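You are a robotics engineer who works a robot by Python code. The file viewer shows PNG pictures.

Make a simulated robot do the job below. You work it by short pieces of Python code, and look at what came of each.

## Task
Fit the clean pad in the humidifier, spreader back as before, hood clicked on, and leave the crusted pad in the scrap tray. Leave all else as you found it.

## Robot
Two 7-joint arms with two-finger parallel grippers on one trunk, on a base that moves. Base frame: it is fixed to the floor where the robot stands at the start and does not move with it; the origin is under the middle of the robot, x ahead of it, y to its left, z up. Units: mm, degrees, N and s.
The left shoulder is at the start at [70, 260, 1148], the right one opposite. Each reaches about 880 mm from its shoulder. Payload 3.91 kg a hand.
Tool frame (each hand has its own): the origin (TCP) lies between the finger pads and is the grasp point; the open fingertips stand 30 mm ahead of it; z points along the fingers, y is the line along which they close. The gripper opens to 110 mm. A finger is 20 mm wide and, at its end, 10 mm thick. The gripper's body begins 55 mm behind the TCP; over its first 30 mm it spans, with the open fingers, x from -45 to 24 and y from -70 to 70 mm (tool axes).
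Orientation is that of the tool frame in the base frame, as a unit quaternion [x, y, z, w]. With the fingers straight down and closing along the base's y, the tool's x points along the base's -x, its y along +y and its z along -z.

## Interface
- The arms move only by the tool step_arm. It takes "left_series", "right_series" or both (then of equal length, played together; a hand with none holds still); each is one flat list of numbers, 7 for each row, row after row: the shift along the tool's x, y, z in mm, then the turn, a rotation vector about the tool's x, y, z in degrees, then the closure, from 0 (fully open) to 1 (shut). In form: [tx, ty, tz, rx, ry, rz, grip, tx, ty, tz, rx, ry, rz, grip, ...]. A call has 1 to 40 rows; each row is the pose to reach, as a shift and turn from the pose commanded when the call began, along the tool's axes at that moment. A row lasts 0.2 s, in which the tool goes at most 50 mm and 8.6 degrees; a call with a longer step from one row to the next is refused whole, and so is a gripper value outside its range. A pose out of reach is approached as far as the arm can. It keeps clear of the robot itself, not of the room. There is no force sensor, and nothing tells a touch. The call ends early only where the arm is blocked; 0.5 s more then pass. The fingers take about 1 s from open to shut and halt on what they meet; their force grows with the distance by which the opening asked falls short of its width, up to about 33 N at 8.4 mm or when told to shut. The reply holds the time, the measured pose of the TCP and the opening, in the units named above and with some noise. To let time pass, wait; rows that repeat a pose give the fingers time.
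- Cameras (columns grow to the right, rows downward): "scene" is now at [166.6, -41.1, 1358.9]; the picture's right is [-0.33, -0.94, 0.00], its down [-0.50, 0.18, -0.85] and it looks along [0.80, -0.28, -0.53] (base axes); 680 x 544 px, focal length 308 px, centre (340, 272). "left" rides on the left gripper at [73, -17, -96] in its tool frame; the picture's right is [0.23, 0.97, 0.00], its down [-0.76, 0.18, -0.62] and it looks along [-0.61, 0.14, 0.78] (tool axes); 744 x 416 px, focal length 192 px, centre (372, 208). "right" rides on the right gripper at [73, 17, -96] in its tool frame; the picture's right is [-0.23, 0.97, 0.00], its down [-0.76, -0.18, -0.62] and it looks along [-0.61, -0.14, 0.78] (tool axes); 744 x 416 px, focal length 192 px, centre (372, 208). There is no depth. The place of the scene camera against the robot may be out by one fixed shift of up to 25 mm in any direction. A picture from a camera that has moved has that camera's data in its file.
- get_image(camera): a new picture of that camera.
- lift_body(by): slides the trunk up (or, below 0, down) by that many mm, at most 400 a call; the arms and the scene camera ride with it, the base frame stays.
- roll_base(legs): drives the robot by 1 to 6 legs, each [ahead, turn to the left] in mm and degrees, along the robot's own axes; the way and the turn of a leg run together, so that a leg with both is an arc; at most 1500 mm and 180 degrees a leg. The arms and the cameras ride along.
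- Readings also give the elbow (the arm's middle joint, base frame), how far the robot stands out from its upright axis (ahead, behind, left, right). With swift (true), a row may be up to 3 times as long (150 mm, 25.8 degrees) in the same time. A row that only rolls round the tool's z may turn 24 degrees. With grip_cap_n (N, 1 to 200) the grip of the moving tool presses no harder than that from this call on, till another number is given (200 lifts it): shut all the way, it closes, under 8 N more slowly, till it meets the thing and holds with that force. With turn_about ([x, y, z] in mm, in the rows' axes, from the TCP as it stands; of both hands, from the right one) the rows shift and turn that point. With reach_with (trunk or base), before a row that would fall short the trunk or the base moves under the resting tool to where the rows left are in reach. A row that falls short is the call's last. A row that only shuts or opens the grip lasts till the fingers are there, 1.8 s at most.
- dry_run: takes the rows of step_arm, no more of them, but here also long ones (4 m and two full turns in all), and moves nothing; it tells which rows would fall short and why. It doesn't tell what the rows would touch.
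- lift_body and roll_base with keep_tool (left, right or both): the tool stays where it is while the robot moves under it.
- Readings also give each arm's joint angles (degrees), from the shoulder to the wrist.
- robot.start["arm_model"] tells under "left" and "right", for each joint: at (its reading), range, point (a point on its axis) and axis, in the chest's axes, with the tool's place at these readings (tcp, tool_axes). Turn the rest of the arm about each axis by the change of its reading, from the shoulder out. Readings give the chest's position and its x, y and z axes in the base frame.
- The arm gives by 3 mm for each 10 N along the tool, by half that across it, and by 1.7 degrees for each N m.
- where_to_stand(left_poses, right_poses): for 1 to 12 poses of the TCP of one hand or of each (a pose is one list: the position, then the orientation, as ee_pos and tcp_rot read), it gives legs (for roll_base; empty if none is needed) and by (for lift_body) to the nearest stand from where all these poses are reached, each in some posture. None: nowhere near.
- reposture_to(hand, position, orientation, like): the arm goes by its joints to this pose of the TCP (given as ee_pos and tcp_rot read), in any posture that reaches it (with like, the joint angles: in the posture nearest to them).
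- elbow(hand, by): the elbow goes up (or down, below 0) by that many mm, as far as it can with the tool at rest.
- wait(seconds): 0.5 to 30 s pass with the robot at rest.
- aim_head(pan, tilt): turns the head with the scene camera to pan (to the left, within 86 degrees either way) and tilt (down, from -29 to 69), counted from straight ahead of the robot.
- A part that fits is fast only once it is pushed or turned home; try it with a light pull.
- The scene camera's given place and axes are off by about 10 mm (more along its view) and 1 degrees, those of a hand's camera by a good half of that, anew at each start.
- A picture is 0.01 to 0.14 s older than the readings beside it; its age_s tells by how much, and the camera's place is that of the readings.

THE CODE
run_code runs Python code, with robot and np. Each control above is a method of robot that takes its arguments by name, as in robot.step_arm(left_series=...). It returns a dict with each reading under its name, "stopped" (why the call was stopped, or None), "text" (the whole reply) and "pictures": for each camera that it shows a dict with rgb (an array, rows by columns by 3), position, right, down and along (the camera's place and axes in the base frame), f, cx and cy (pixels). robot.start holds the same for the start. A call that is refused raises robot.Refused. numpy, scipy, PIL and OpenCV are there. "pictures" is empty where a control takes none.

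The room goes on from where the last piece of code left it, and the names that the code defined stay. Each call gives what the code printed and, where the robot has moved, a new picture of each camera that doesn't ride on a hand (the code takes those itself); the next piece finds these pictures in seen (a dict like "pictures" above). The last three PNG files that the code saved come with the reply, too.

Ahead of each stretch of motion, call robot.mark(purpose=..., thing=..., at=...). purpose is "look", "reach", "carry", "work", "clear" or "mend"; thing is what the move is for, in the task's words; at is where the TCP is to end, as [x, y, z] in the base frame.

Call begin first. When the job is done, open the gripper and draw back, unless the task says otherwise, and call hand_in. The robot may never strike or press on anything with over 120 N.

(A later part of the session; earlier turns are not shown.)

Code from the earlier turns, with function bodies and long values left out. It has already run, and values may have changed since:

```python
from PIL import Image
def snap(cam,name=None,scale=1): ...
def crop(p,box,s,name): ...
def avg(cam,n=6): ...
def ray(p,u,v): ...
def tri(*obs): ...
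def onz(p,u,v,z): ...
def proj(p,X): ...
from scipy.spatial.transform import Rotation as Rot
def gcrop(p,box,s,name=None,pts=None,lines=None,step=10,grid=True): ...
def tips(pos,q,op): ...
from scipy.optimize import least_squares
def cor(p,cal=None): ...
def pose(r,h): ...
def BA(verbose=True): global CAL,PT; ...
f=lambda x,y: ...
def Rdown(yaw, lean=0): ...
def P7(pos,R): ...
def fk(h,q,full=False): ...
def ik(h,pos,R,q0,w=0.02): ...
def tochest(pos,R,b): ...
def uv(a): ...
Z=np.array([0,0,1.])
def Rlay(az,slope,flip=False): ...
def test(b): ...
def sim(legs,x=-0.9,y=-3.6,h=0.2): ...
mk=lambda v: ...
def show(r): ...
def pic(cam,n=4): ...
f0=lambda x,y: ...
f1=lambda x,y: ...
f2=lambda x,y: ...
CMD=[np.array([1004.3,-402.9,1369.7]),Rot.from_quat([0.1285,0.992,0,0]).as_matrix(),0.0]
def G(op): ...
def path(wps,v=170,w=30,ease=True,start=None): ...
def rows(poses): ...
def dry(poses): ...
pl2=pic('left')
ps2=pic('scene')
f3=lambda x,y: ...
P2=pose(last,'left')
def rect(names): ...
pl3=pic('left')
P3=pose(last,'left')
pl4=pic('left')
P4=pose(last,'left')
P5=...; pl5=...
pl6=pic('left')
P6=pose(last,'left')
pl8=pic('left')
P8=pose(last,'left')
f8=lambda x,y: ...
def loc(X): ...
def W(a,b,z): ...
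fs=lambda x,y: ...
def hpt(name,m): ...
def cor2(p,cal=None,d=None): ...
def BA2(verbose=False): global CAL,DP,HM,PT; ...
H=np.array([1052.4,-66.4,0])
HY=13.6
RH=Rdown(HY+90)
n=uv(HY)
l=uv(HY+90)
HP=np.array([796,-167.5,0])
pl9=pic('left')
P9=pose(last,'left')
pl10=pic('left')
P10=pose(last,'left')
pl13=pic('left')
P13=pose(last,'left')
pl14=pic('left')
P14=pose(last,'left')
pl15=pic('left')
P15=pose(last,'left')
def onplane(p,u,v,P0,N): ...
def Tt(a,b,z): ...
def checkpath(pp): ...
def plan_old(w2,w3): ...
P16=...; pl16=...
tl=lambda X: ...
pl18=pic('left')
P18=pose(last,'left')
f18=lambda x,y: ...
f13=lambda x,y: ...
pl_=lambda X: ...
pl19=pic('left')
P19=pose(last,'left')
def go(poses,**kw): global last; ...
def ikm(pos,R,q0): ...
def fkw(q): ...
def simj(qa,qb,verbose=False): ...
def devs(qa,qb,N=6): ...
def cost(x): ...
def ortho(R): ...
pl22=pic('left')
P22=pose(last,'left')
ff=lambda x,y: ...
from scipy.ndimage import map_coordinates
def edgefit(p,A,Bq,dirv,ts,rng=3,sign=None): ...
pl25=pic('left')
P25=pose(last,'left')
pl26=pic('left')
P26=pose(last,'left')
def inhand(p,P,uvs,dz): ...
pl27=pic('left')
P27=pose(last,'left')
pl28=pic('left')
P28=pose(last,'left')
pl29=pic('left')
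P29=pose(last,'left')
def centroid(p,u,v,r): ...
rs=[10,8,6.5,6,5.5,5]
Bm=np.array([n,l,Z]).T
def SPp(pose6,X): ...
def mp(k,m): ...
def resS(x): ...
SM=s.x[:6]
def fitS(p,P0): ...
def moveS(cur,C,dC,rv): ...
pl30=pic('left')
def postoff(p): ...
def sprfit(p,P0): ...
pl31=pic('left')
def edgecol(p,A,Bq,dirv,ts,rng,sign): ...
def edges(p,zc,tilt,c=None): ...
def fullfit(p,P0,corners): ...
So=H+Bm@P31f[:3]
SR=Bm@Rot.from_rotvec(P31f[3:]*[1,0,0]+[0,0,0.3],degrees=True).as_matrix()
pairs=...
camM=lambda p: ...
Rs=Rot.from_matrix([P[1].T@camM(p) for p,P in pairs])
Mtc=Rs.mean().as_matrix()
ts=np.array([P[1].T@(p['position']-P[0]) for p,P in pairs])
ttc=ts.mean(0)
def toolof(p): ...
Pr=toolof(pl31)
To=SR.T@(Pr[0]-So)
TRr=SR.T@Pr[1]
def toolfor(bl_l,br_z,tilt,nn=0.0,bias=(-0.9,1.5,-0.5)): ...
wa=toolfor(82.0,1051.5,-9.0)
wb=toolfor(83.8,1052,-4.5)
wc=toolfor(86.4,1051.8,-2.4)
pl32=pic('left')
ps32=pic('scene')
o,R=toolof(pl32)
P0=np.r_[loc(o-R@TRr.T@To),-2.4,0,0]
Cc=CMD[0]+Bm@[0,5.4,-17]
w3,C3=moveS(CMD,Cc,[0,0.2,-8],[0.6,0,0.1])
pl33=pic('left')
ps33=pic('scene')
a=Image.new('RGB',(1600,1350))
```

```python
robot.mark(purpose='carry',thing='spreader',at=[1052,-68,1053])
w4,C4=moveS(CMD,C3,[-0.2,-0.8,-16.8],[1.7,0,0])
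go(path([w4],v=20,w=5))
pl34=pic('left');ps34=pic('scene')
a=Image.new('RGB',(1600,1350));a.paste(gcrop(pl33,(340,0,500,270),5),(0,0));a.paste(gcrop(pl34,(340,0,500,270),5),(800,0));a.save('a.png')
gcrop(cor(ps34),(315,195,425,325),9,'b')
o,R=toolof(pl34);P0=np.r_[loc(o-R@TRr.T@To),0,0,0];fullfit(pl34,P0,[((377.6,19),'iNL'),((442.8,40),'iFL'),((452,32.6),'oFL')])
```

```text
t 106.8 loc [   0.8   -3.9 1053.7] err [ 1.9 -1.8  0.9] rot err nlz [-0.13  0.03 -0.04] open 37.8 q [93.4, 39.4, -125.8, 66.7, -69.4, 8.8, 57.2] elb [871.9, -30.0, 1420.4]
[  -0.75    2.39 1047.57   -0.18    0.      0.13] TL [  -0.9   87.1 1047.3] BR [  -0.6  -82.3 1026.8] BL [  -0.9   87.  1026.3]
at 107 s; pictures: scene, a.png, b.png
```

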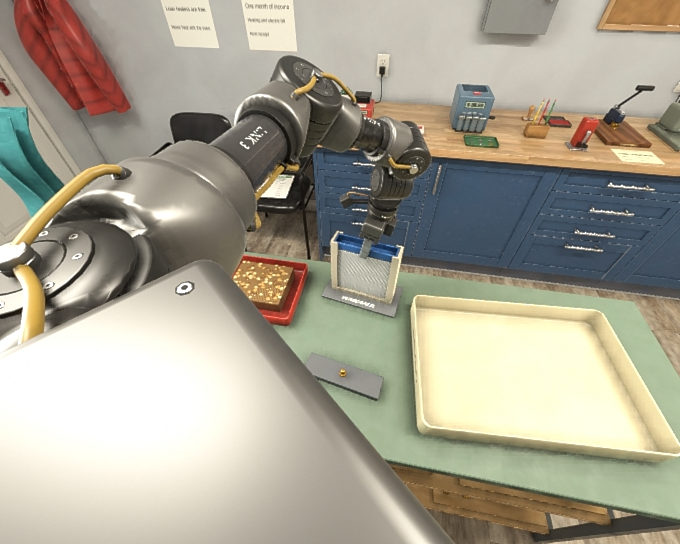

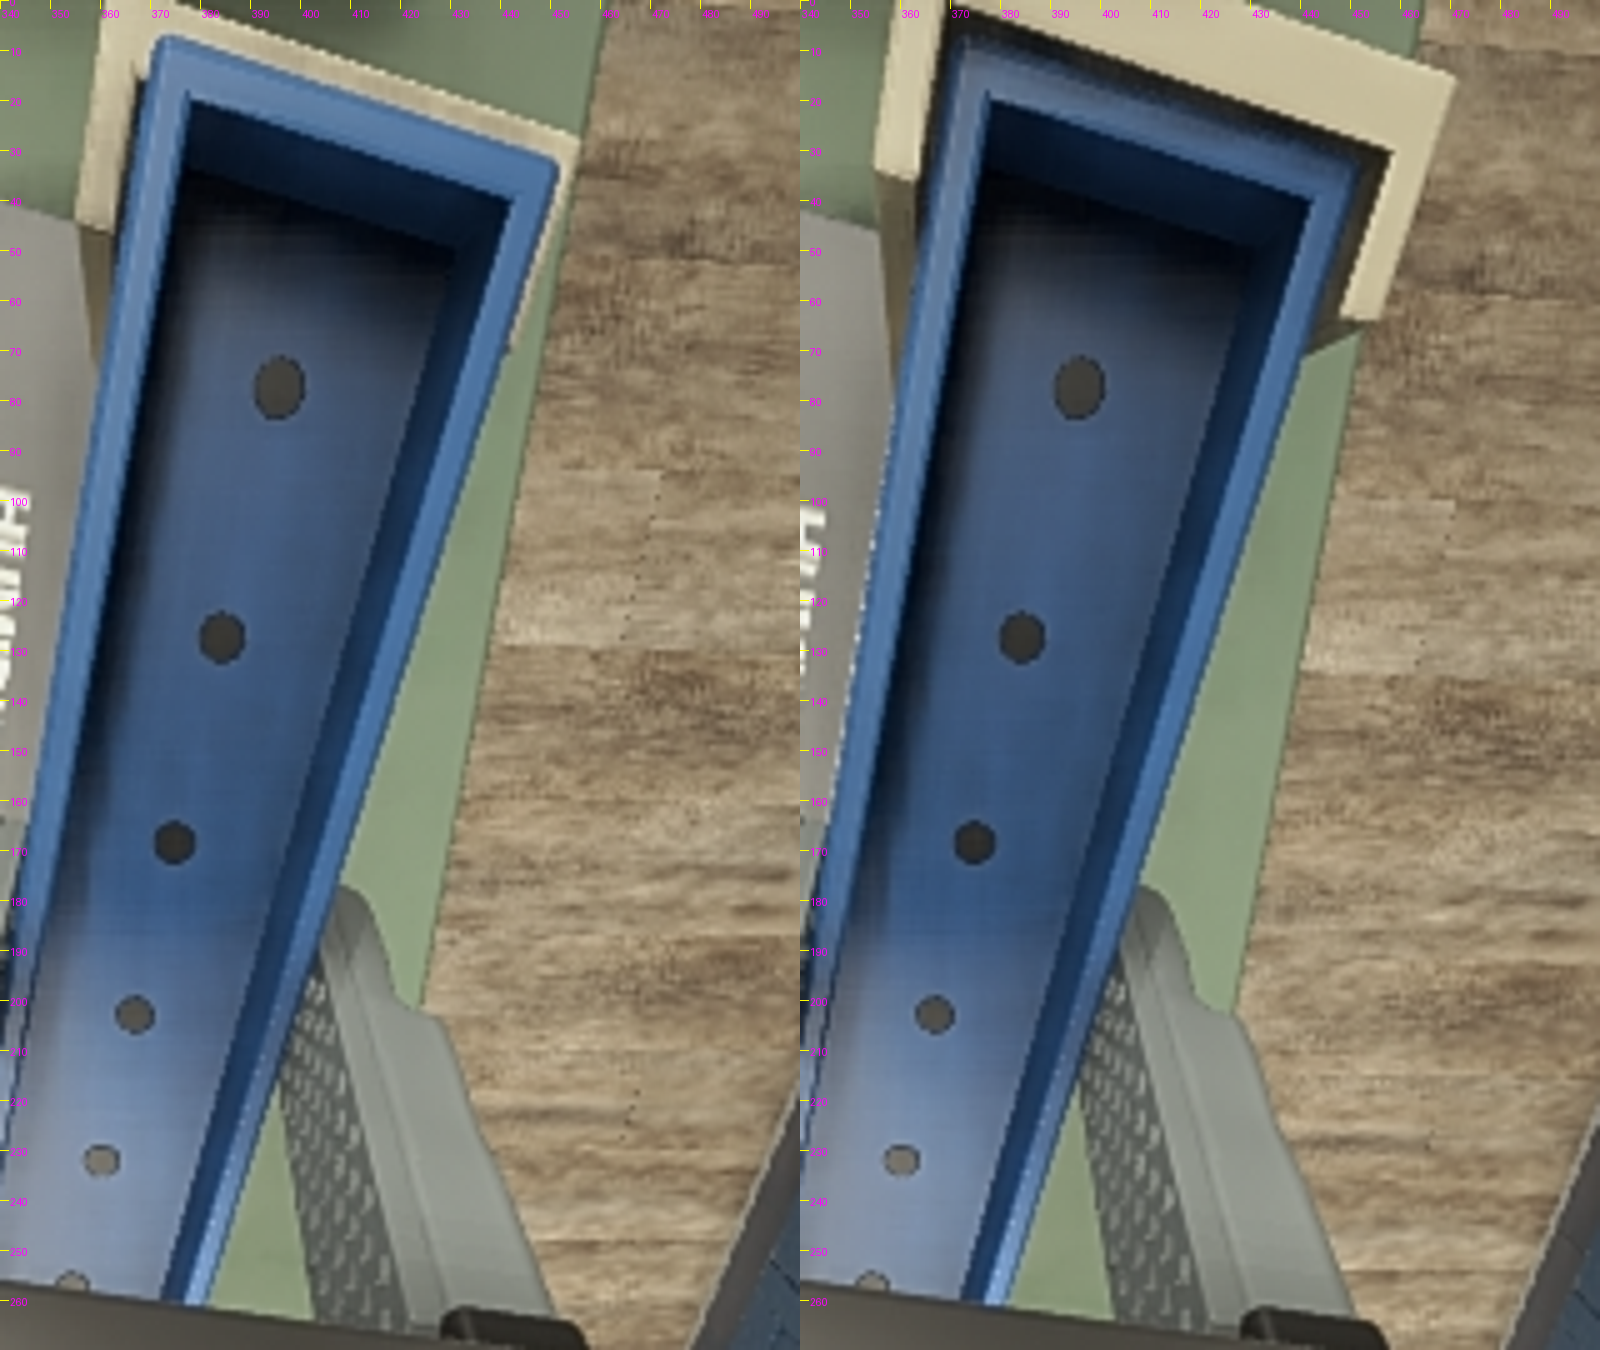

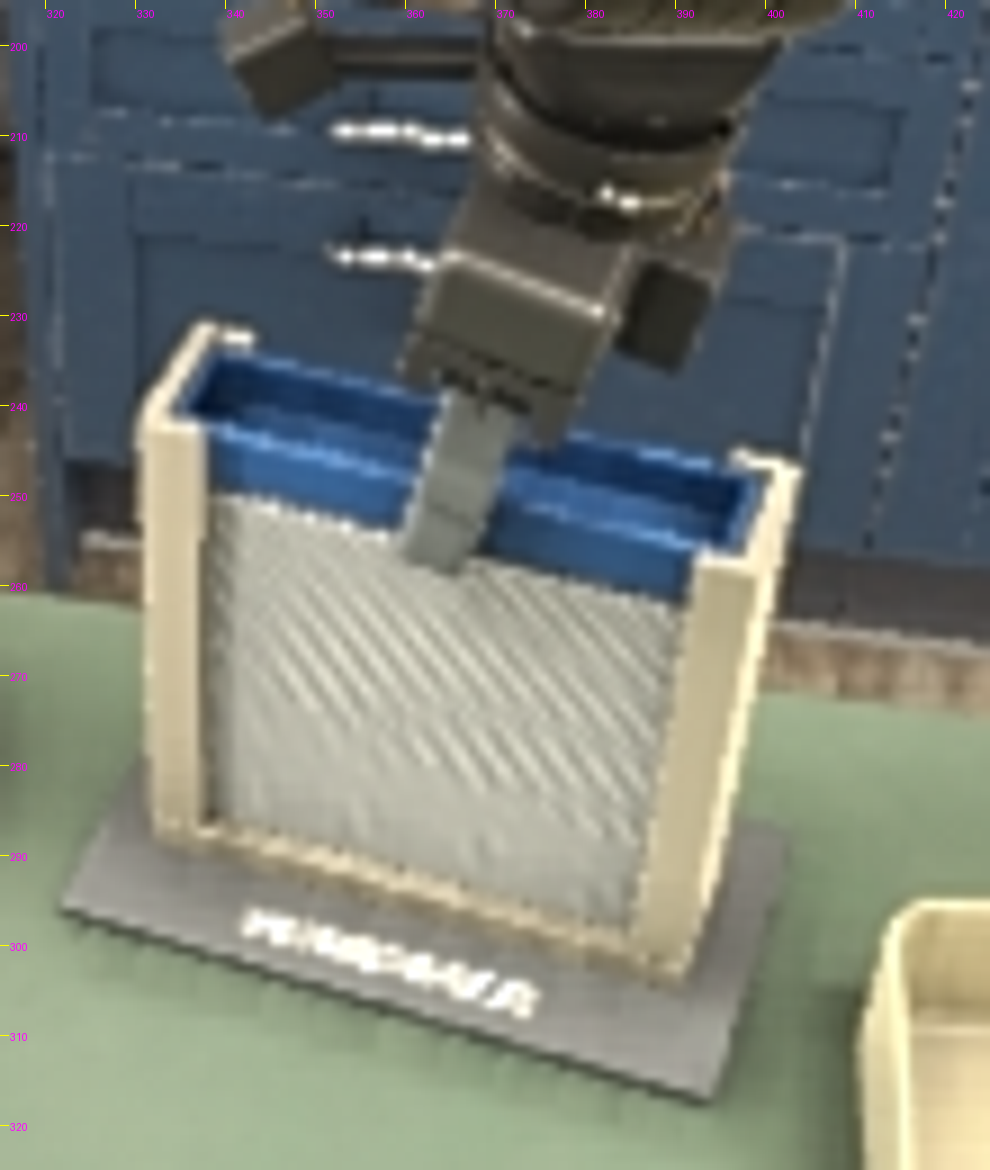

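```python
robot.mark(purpose='clear',thing='spreader',at=[1052,-70,1100])
go([(CMD[0].copy(),CMD[1],G(60))])
pl35=pic('left')
robot.mark(purpose='reach',thing='hood',at=[796,-167,880])
up=CMD[0]-CMD[1][:,2]*38
pp=path([(up,CMD[1],G(62)),(W(-70,-12,1105),Rot.from_rotvec(7*n,degrees=True).as_matrix()@RH,G(68)),(W(-220,-32,1030),RH,G(76)),(HP+950*Z,RH,G(76)),(HP+915*Z,RH,G(76))],v=180)
pp+=path([(HP+880.5*Z,RH,G(76))],v=70,start=pp[-1])
go(pp)
pl36=pic('left');ps36=pic('scene')
a=Image.new('RGB',(1600,1080));a.paste(gcrop(pl3,(300,0,500,270),4),(0,0));a.paste(gcrop(pl36,(300,0,500,270),4),(800,0));a.save('a.png')
a=Image.new('RGB',(1600,1350));a.paste(gcrop(pl34,(340,0,500,270),5),(0,0));a.paste(gcrop(pl35,(340,0,500,270),5),(800,0));a.save('b.png')
```

```text
t 107.7 loc [   0.4   -1.5 1051.5] err [ 1.4  0.6 -1.3] rot err nlz [-0.13  0.03 -0.04] open 59.6 q [93.2, 39.6, -125.8, 66.8, -69.3, 8.7, 57.2] elb [873.8, -27.6, 1418.0]
t 112.0 loc [-272.5  -39.6  880.1] err [ 0.5 -1.7 -0.4] rot err nlz [0.   0.   0.21] open 76.0 q [67.8, 46.0, -124.1, 109.2, -44.9, -29.6, 84.4] elb [828.3, 17.9, 1294.2]
at 112 s; pictures: scene, a.png, b.png
```

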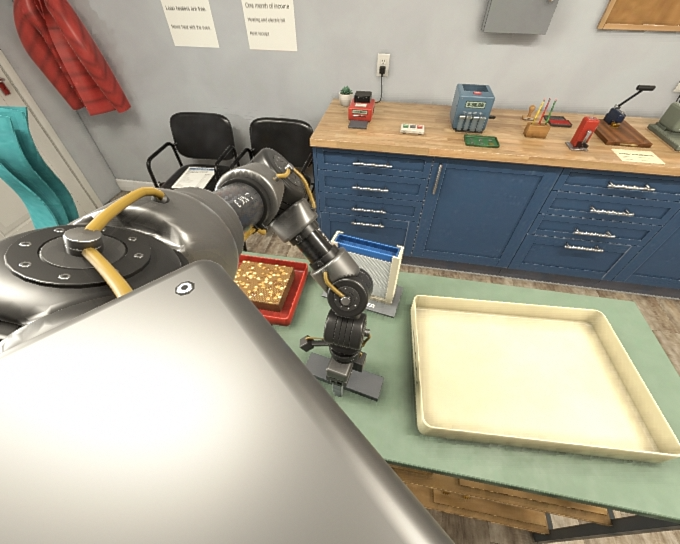

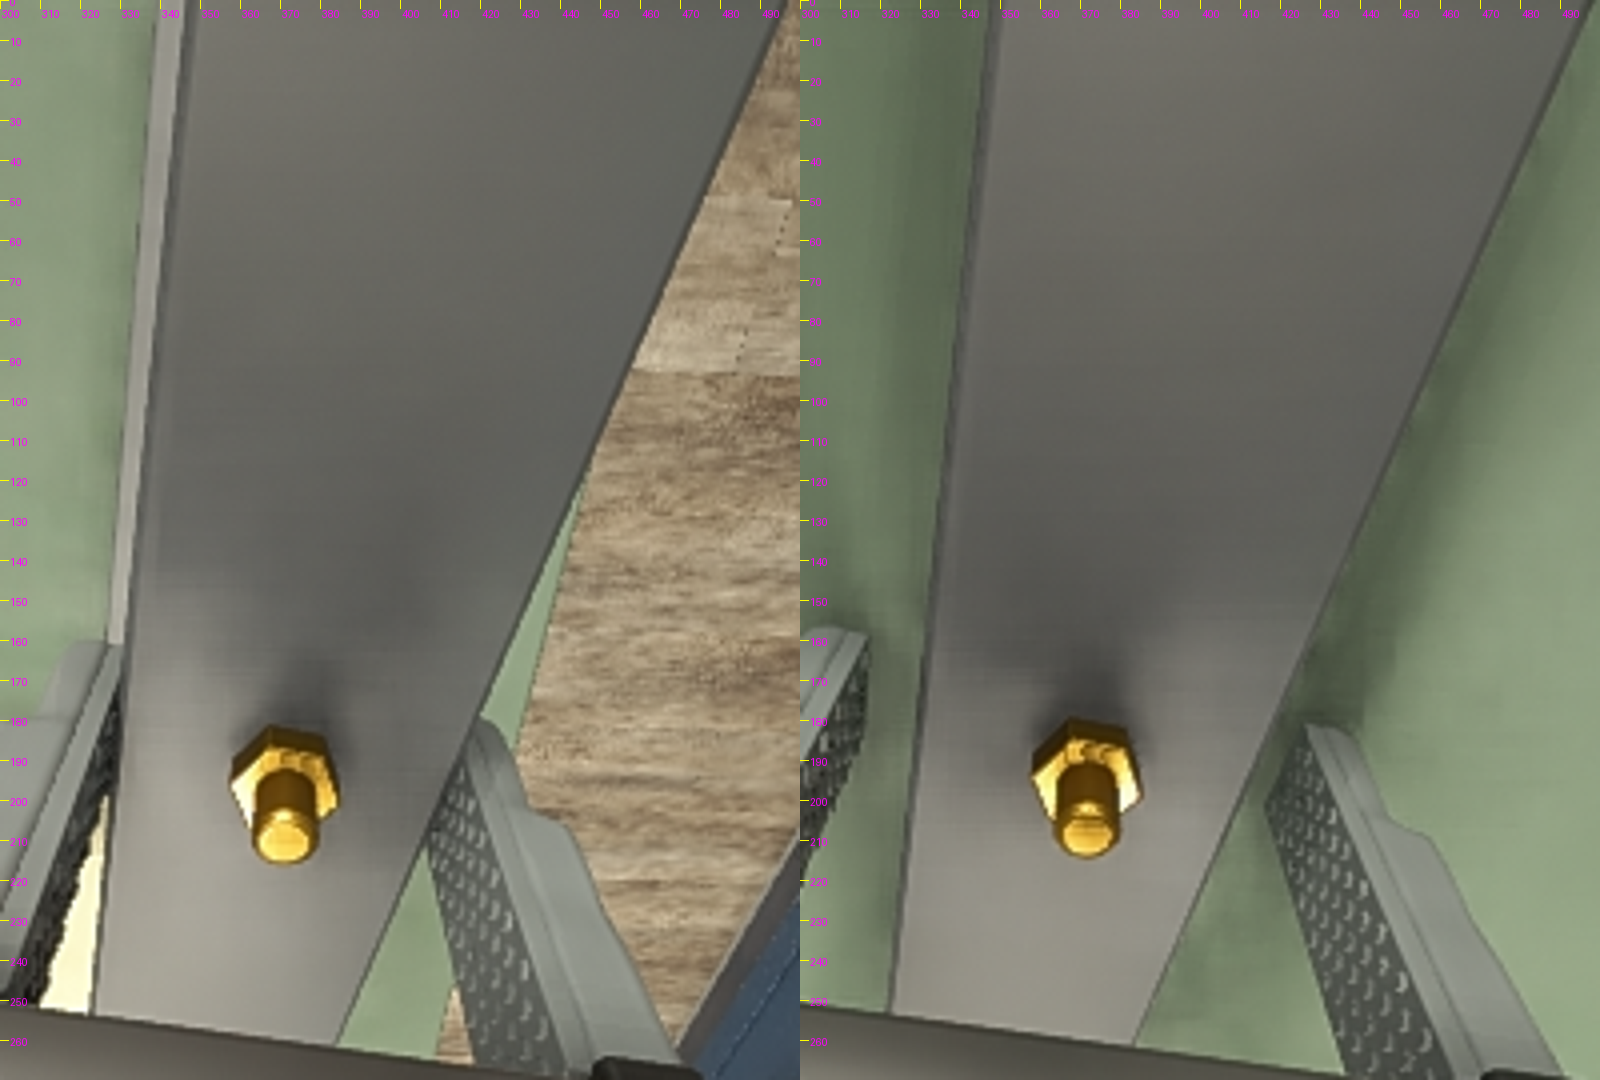

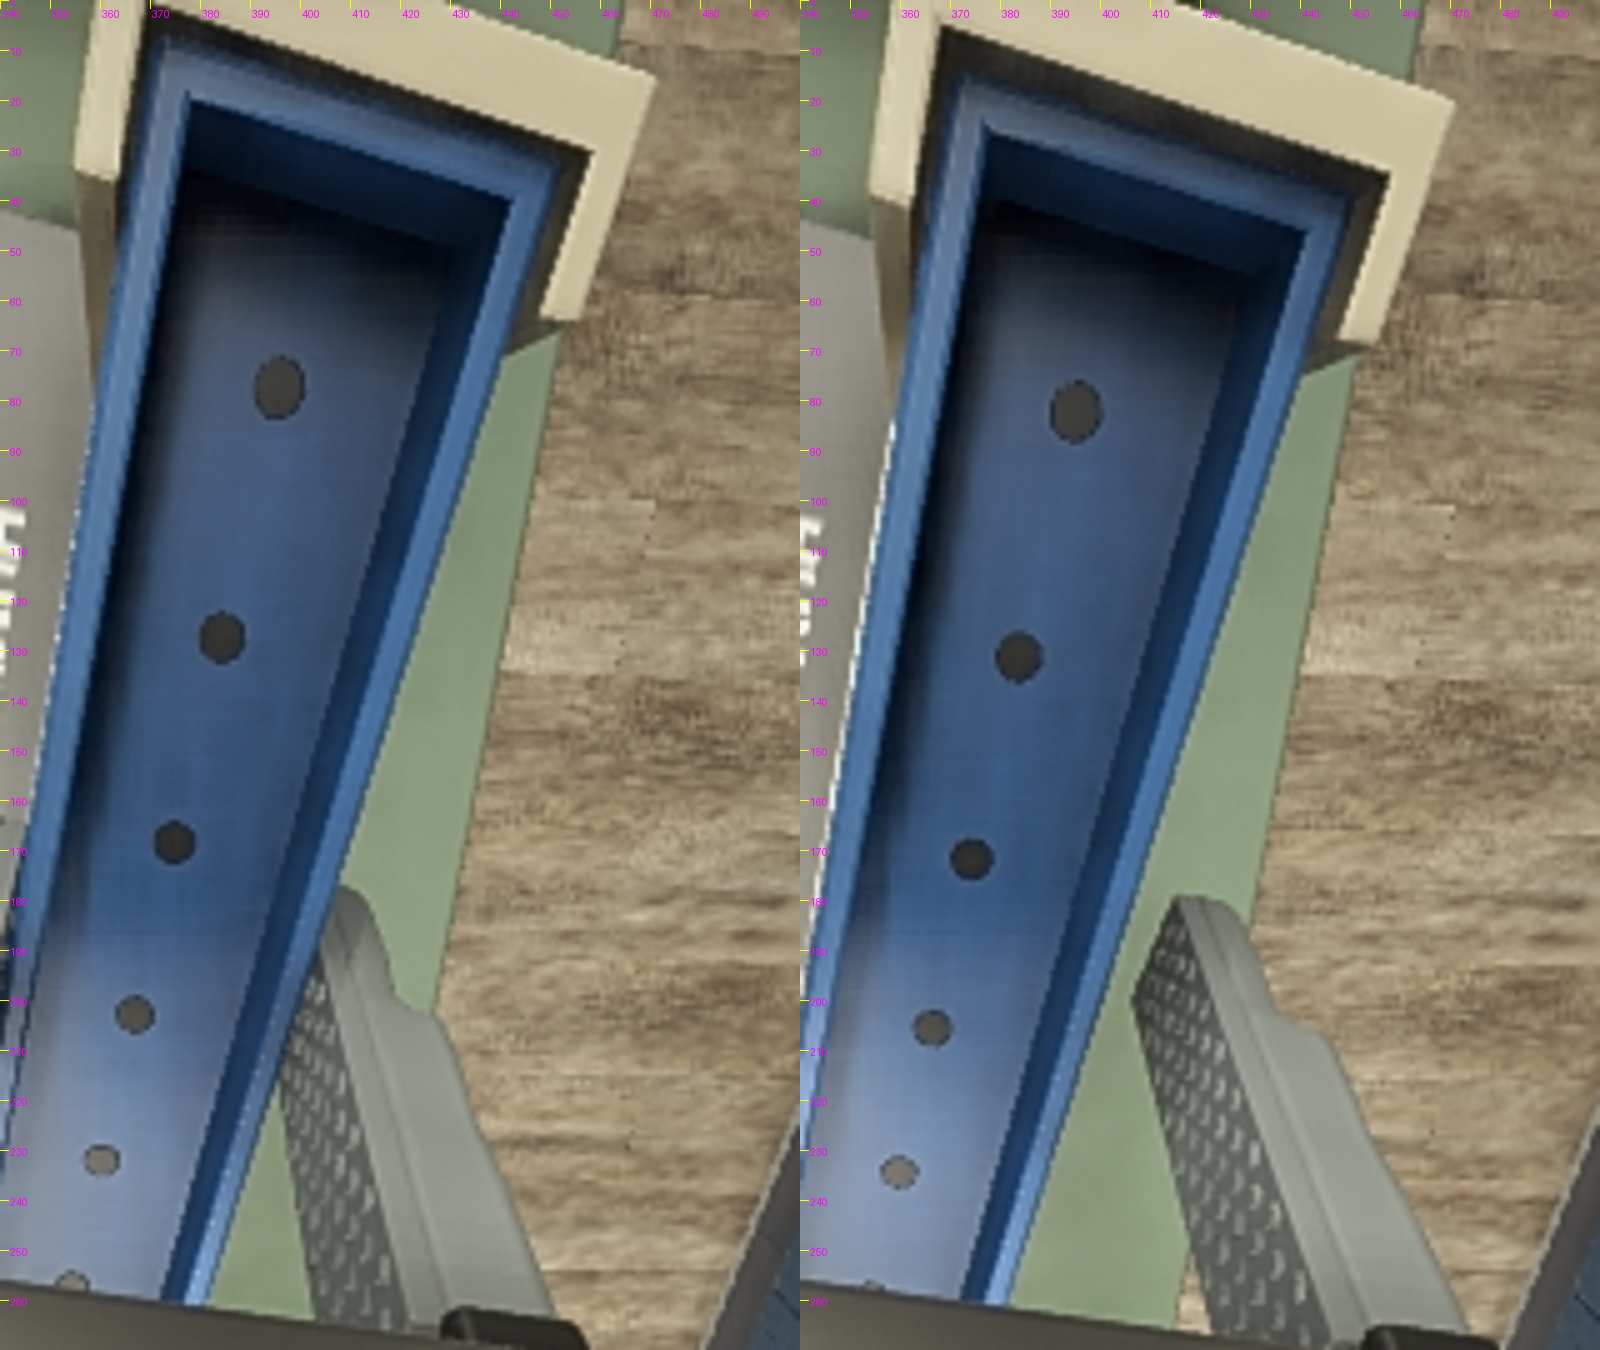

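```python
go([(CMD[0].copy(),RH,1.0)],grip_cap_n=200)
robot.mark(purpose='carry',thing='hood',at=[1052,-67,1070])
pp=path([(HP+940*Z,RH,1),(W(-170,-22,1055),RH,1),(W(-70,-6,1098),RH,1),(W(-0.8,-1.8,1097),RH,1)],v=170)
pp+=path([(W(-0.8,-1.8,1083),RH,1)],v=40,start=pp[-1])
go(pp)
pl37=pic('left');ps37=pic('scene')
a=Image.new('RGB',(1488,1664));a.paste(gcrop(pl3,(0,0,744,416),2,step=50),(0,0));a.paste(gcrop(pl37,(0,0,744,416),2,step=50),(0,832));a.save('a.png')
gcrop(cor(ps37),(315,195,425,325),9,'b')
for p in (pl3,pl4,pl37): o,R=toolof(p);print(loc(o),(Bm.T@Rot.from_matrix(R@RH.T).as_rotvec(degrees=True)).round(2))
```

```text
t 113.5 loc [-271.4  -39.   879.3] err [ 1.6 -1.  -1.2] rot err nlz [0.   0.   0.21] open 55.6 q [67.8, 46.1, -124.0, 109.1, -44.9, -29.4, 84.2] elb [828.7, 20.2, 1296.1]
t 117.6 loc [   0.5   -3.  1082.7] err [ 1.3 -1.2 -0.3] rot err nlz [0.   0.   0.21] open 55.6 q [96.1, 48.1, -120.4, 72.7, -66.2, 11.4, 54.5] elb [849.6, 19.7, 1433.2]
[  -1.2   -1.4 1070.3] [-0.03  0.3  -0.17]
[   1.8   -1.3 1094.4] [ 0.    0.21 -0.13]
[  -0.8   -0.9 1082.3] [0.07 0.05 0.17]
at 118 s; pictures: scene, a.png, b.png
```

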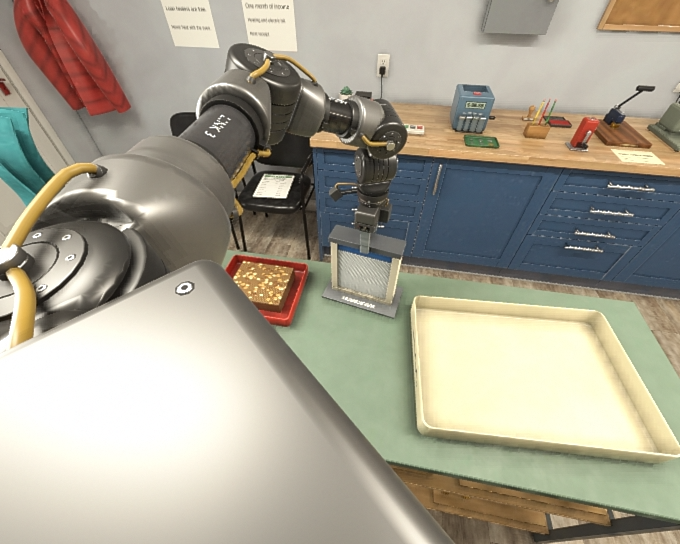

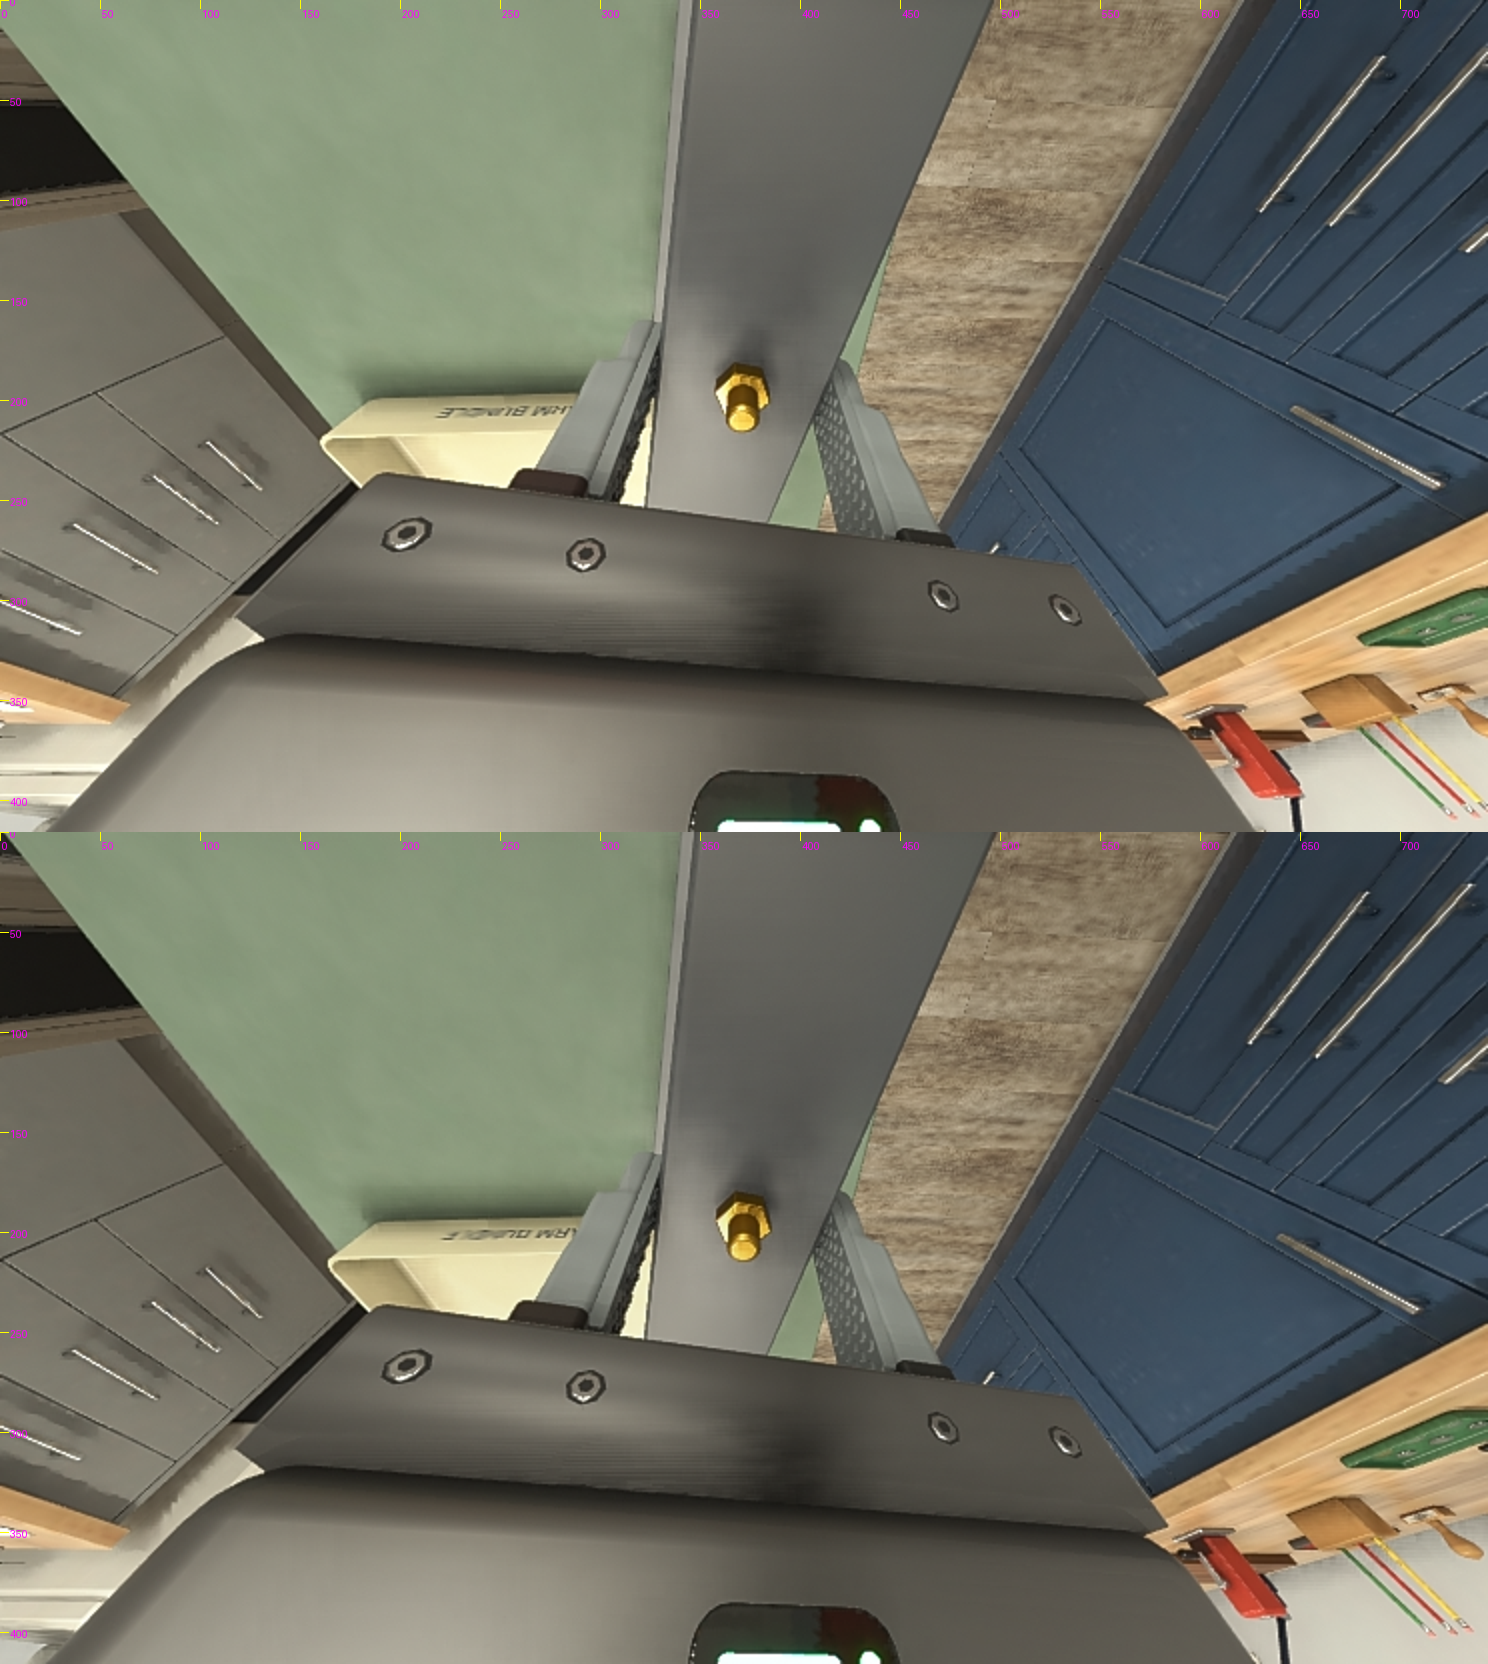

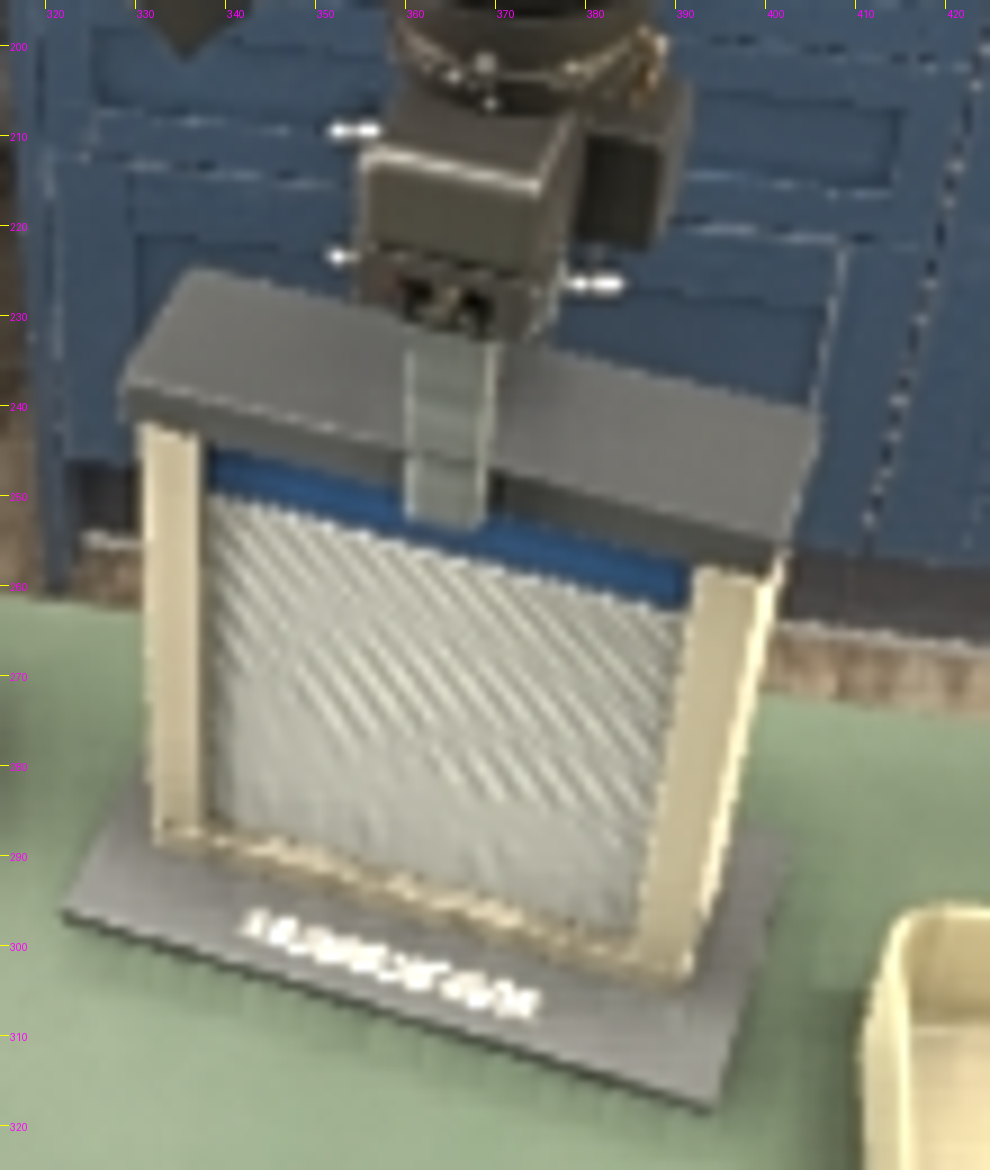

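```python
import cv2
def gray(p,s=2):
    g=cv2.cvtColor(p['rgb'],cv2.COLOR_RGB2GRAY).astype(np.float32);g=cv2.resize(g,None,fx=s,fy=s,interpolation=cv2.INTER_CUBIC)
    g=cv2.GaussianBlur(g,(0,0),1.2);return np.log(g+15)
def align(ga,gb,pt,guess,h):
    # affine patch alignment with gain/offset, coordinates in native px
    yy,xx=np.mgrid[-h:h+.1:.5,-h:h+.1:.5];xx=xx.ravel();yy=yy.ravel()
    sm=lambda g,u,v:map_coordinates(g,[v*2-.5,u*2-.5],order=1,mode='nearest')
    A=sm(ga,pt[0]+xx,pt[1]+yy);A=A-A.mean();J=guess[1]
    def f(x):
        Bv=sm(gb,x[0]+J[0,0]*xx+J[0,1]*yy,x[1]+J[1,0]*xx+J[1,1]*yy);Bv=Bv-Bv.mean();return Bv/np.linalg.norm(Bv)-A/np.linalg.norm(A)
    s=least_squares(f,guess[0],diff_step=None,x_scale=1,max_nfev=30,jac=lambda x:np.array([(f(x+d)-f(x-d))/0.4 for d in np.eye(2)*0.2]).T)
    return s.x,1-s.cost,s.jac
nb=uv(24.1)
c3=cor(pl3)
cabN=onz(c3,560,130,60)@nb;print('cab',cabN)
creamP=np.array([1080,-216,0.]);creamN=uv(np.degrees(np.arctan2(-216+374,1080-780))+90)
def lift3(u,v,kind):
    if kind=='floor': return onplane(c3,u,v,np.zeros(3),Z)
    if kind=='cab': return onplane(c3,u,v,nb*cabN,nb)
    if kind=='cream': return onplane(c3,u,v,creamP,creamN)
    if kind=='bench': return onplane(c3,u,v,850*Z,Z)
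    if kind=='far': o,d=ray(c3,u,v);return o+d*1700
pts3=[(u,v,'floor',9) for u,v in [(520,15),(545,15),(570,15),(510,40),(535,40),(560,40),(495,65),(520,65),(550,65),(480,90),(505,90),(530,90),(470,115),(495,115),(520,115),(460,140),(485,140),(510,140),(450,165),(475,165),(495,165),(445,190),(465,190),(458,215)]]
pts3+=[(u,v,'cab',7) for u,v in [(692,32),(631,103),(665,111),(613,149),(645,179),(648,205),(720,241),(588,310),(512,224),(734,123),(553,158)]]
pts3+=[(u,v,'far',7) for u,v in [(104,222),(130,244),(77,238),(108,261),(37,263),(78,286),(39,316),(48,196),(112,169)]]
pts3+=[(u,v,'cream',5) for u,v in [(225,206),(235,206),(245,205),(255,205),(265,205),(273,205),(185,200),(165,221)]]
def register(p,verbose=True):
    ga,gb=gray(pl3),gray(p);c=cor(p);data=[]
    for u,v,k,h in pts3:
        X=lift3(u,v,k);g0=proj(c,X);J=np.array([(proj(c,lift3(u+d[0],v+d[1],k))-g0) for d in np.eye(2)]).T
        x,cc,Jc=align(ga,gb,(u,v),(g0,J),h)
        if cc>0.85: data.append((X,x,k,Jc.T@Jc/np.linalg.eigvalsh(Jc.T@Jc)[1]))
    # straight edges at bench level
    def edgepts(q,cq,A,Bq,dirv,ts):
        g=gray(q);out=[]
        for t in ts:
            X=A+(Bq-A)*t;ds=np.arange(-4,4.01,.1);Is=[]
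            for e in (-3,0,3):
                uvs=np.array([proj(cq,X+dirv*d+e*(Bq-A)/np.linalg.norm(Bq-A)) for d in ds]);Is.append(map_coordinates(g,[uvs[:,1]*2-.5,uvs[:,0]*2-.5],order=3))
            dI=np.gradient(np.mean(Is,0));yield X,ds,dI
    E=[]
    for A,Bq,dirv,sg,ts in [(W(-59,95,860.3),W(-59,-70,860.3),n,1,np.linspace(0,1,12)),(onz(c3,446,122,850),onz(c3,433,180,850),nb,1,np.linspace(0,1,4))]:
        for (X,ds,d3),(_,_,d7) in zip(edgepts(pl3,c3,A,Bq,dirv,ts),edgepts(p,c,A,Bq,dirv,ts)):
            pk=lambda d:(lambda w:(ds*w).sum()/w.sum())(np.clip(d*sg-0.5*(d*sg).max(),0,None))
            E.append((X+dirv*pk(d3),proj(c,X+dirv*pk(d7)),dirv))
    def cam(x):
        Q=Rot.from_rotvec(Bm@x[3:],degrees=True).as_matrix();q=dict(c);q.update(position=c['position']+Bm@x[:3],right=Q@c['right'],down=Q@c['down'],along=Q@c['along']);return q
    def f(x):
        q=cam(x);r=[]
        for X,uvm,k,Wt in data:
            w,V=np.linalg.eigh(Wt);r+=list(np.sqrt(np.maximum(w,0))*(V.T@(proj(q,X)-uvm))/(0.08 if k in('floor','cream') else 0.25))
        for X,uvm,dirv in E: r.append((onplane(q,*uvm,X,Z)-X)@dirv/0.25)
        return np.r_[r,x[:3]/[2,2,0.7],x[3:]/0.3]
    s=least_squares(f,np.zeros(6),loss='soft_l1');cov=np.linalg.inv(s.jac.T@s.jac)
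    q=cam(s.x);Q=Rot.from_rotvec(Bm@s.x[3:],degrees=True).as_matrix();o,R=toolof(p);o2=q['position']+Q@(o-c['position']);R2=Q@R;o3,R3=toolof(pl3)
    print(len(data),'x',s.x.round(2),'sd',np.sqrt(np.diag(cov)).round(2),'rms',np.sqrt(np.mean(s.fun**2)).round(2))
    d=Bm.T@(o2-o3);rv=Bm.T@Rot.from_matrix(R2@R3.T).as_rotvec(degrees=True);print('tool vs first grip: nlz',d.round(2),'rot',rv.round(2));return d,rv
register(pl37);register(pl4)
# hood in the hand, now against then
ga,gb=gray(pl3),gray(pl37)
for pt,h in(((371,211),5),((371,192),11)): print(align(ga,gb,pt,(np.array(pt,float)-[0,2],np.eye(2)),h)[0]-pt)
for p in (pl3,pl37):
    o,R=toolof(p);c=cor(p);A=o+R@[70,0,13];Bq=o+R@[15,0,13];y=R[:,1]
    print(edgefit(c,A+27.6*y,Bq+27.6*y,y,np.linspace(0,1,6),sign=1),edgefit(c,A-27.6*y,Bq-27.6*y,y,np.linspace(0,1,6),sign=-1))
```

```text
cab 1981.9050050151243
52 x [-0.12 -0.7   0.07 -0.17  0.05 -0.05] sd [0.11 0.18 0.12 0.01 0.01 0.01] rms 2.23
tool vs first grip: nlz [ 0.13 -0.42 12.22] rot [-0.07 -0.19  0.29]
52 x [-0.48  0.6   0.32 -0.06  0.07 -0.03] sd [0.11 0.19 0.13 0.01 0.01 0.01] rms 1.99
tool vs first grip: nlz [ 2.46  0.57 24.47] rot [-0.04 -0.02  0.01]
[ 0.57847804 -1.41579306]
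[ 0.52147196 -1.63530086]
[np.float64(0.0), np.float64(0.0), np.float64(0.2), np.float64(0.0), np.float64(0.3), np.float64(0.1)] [np.float64(-0.4), np.float64(-0.2), np.float64(-0.4), np.float64(-0.3), np.float64(-0.4), np.float64(-0.5)]
[np.float64(0.4), np.float64(0.3), np.float64(0.3), np.float64(0.1), np.float64(0.3), np.float64(1.5)] [np.float64(-0.2), np.float64(-0.2), np.float64(-0.4), np.float64(-0.3), np.float64(-0.4), np.float64(-0.5)]
at 118 s; pictures: none, as the robot has not moved
```

```python
def hoodrel(p):
    o,R=toolof(p);c=cor(p);zt=o[2]-13
    f=np.array(edgefit(c,W(-59,95,860.3),W(-59,-70,860.3),n,np.linspace(0,1,19),sign=1));k=np.polyfit(np.linspace(95,-70,19),f,1)
    ls=np.linspace(75,20,8)
    e1=np.array(edgefit(c,W(27.6,75,zt),W(27.6,20,zt),n,np.linspace(0,1,8),rng=4,sign=1));e2=np.array(edgefit(c,W(-27.6,75,zt),W(-27.6,20,zt),n,np.linspace(0,1,8),rng=4,sign=-1))
    print('plate off',k[1].round(2),'yaw',round(-np.degrees(k[0]),2),'hood far',e1,'near',e2)
for p in (pl3,pl4,pl37): hoodrel(p)
```

```text
plate off -1.55 yaw -0.08 hood far [-1.  -1.1 -1.1 -1.  -1.2 -1.3 -1.1 -1.1] near [-1.6 -1.5 -1.5 -1.6 -1.7 -1.5 -1.4 -1.8]
plate off -0.6 yaw 0.0 hood far [2.1 2.  2.  2.1 1.9 1.8 2.  2. ] near [1.5 1.6 1.6 1.5 1.4 1.5 1.7 1.3]
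plate off -1.16 yaw -0.05 hood far [-0.9 -0.8 -0.6 -0.9 -0.5 -0.7 -0.6 -0.7] near [-1.2 -1.4 -1.3 -1.4 -1.1 -1.3 -1.  -1.4]
at 118 s; pictures: none, as the robot has not moved
```

```python
RH2=Rdown(HY+90-0.25)
go(path([(W(-0.95,-2.4,1080),RH2,1)],v=12))
pl38=pic('left');d,rv=register(pl38);hoodrel(pl38)
```

```text
t 118.6 loc [  -1.5   -2.  1080.2] err [-0.6  0.4  0.2] rot err nlz [-0.09 -0.07 -0.11] open 55.6 q [95.8, 48.2, -120.4, 72.8, -65.8, 11.2, 54.0] elb [849.3, 18.7, 1433.3]
52 x [-0.53  0.3   0.03 -0.07  0.1  -0.01] sd [0.1  0.17 0.11 0.01 0.01 0.01] rms 2.32
tool vs first grip: nlz [-0.55 -0.95  9.71] rot [-0.17 -0.23 -0.24]
plate off -0.42 yaw 0.07 hood far [-0.2 -0.3 -0.6 -0.6 -0.8 -0.7 -0.6 -0.6] near [-0.8 -0.7 -0.7 -0.8 -0.9 -1.2 -1.1 -1. ]
at 119 s; pictures: scene
```

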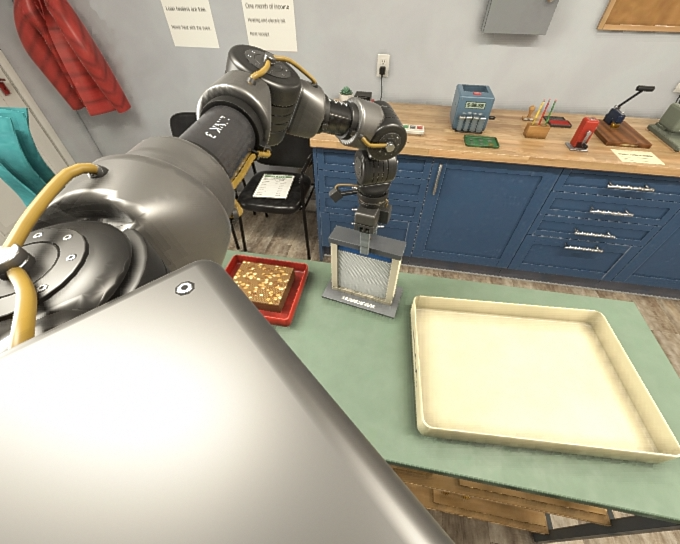

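```python
robot.mark(purpose='work',thing='hood',at=[1052,-68,1064])
RH3=Rdown(HY+90-0.15)
go(path([(W(-0.6,-2.5,1078.5),RH3,1),(W(-0.6,-2.5,1073.5),RH3,1)],v=10))
pl39=pic('left');ps39=pic('scene');d,rv=register(pl39);hoodrel(pl39)
ga,gb=gray(pl37),gray(pl39)
for pt,h in(((371.5,209.5),5),((371.5,190.5),11)): print(align(ga,gb,pt,(np.array(pt,float),np.eye(2)),h)[0]-pt)
gcrop(cor(ps39),(315,195,425,325),9,'b')
```

```text
t 120.4 loc [  -0.4   -2.4 1073.2] err [ 0.2  0.1 -0.3] rot err nlz [ 0.14 -0.18 -0.21] open 55.6 q [94.9, 47.9, -120.4, 72.1, -65.3, 11.0, 54.0] elb [852.1, 17.0, 1431.3]
52 x [-0.39  0.53  0.12 -0.05  0.02  0.03] sd [0.09 0.16 0.1  0.01 0.01 0.01] rms 0.92
tool vs first grip: nlz [-0.29 -0.71  2.91] rot [ 0.07 -0.26 -0.18]
plate off -1.03 yaw 0.07 hood far [-1.1 -1.2 -1.2 -1.1 -1.  -0.9 -1.2 -1.2] near [-0.5 -0.8 -0.8 -0.9 -1.  -0.8 -1.1 -1. ]
[ 0.01044756 -0.77821152]
[ 0.12247555 -0.95085974]
at 120 s; pictures: scene, b.png
```

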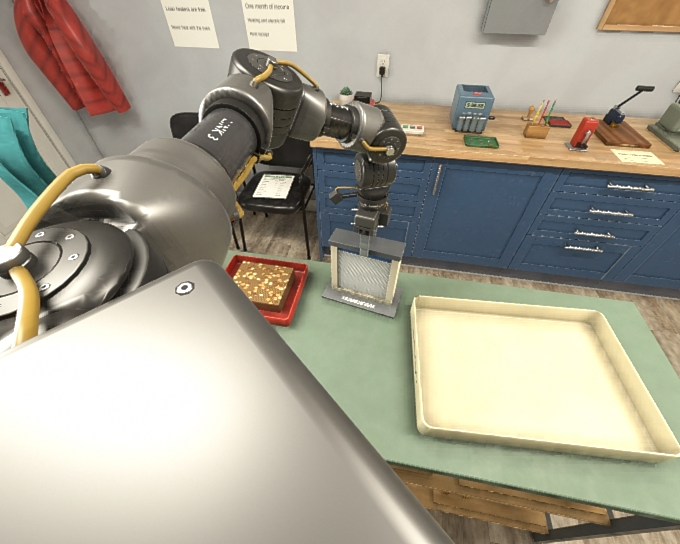

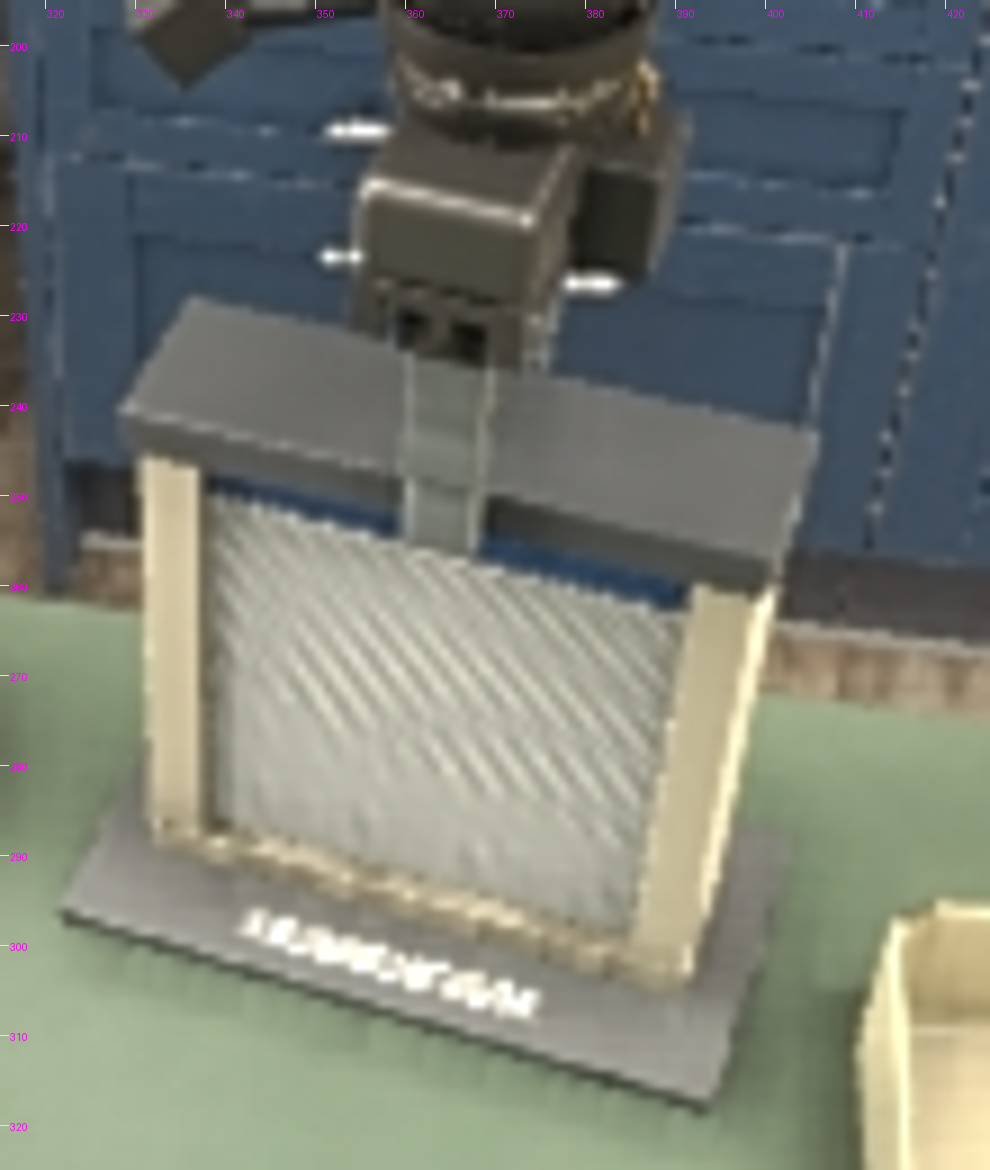

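```python
def subedge(p,A,Bq,dirv,ts,sg,rng=2.0):
    c=cor(p);g=gray(p);out=[]
    for t in ts:
        X=A+(Bq-A)*t;ds=np.arange(-rng,rng+.01,.05);Is=[]
        for e in (-1.5,-.75,0,.75,1.5):
            uvs=np.array([proj(c,X+dirv*d+e*(Bq-A)/np.linalg.norm(Bq-A)) for d in ds]);Is.append(map_coordinates(g,[uvs[:,1]*2-.5,uvs[:,0]*2-.5],order=3))
        d=np.gradient(np.mean(Is,0))*sg;w=np.clip(d-0.5*d.max(),0,None);out.append((ds*w).sum()/w.sum())
    return np.array(out)
for nm,p in (('3',pl3),('37',pl37),('38',pl38),('39',pl39)):
    o,R=toolof(p);y=R[:,1];xs=np.array([80,70,60,50,40,30,20,-45,-55,-65])
    e=[subedge(p,o+R@[0,s*27.6,13],o+R@[1,s*27.6,13],y,xs,s) for s in(1,-1)]
    print(nm,'far',e[0].round(2),'near',e[1].round(2))
a=Image.new('RGB',(1500,1000))
for i,p in enumerate((ps37,ps39)):
    a.paste(gcrop(p,(322,222,412,272),10,step=5),(0,i*500));
a.save('a.png')
gcrop(ps2,(322,192,416,242),10,'b',step=5)
```

```text
3 far [-0.03 -0.04  0.01 -0.    0.03  0.03  0.09  0.34  0.43  0.49] near [-0.33 -0.33 -0.28 -0.3  -0.3  -0.25 -0.29 -0.07 -0.18 -0.2 ]
37 far [0.22 0.2  0.22 0.19 0.11 0.13 0.14 0.13 0.12 0.15] near [-0.08 -0.11 -0.1  -0.11 -0.13 -0.14 -0.24 -0.16 -0.23 -0.38]
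38 far [0.23 0.18 0.21 0.21 0.16 0.13 0.13 0.14 0.17 0.16] near [-0.07 -0.09 -0.09 -0.11 -0.12 -0.15 -0.23 -0.15 -0.24 -0.38]
39 far [-0.8  -0.71 -0.56 -0.49 -0.32 -0.21 -0.06  0.8   0.93  1.07] near [ 0.16  0.1   0.07 -0.02 -0.03 -0.11 -0.19 -0.43 -0.4  -0.48]
at 120 s; pictures: a.png, b.png
```

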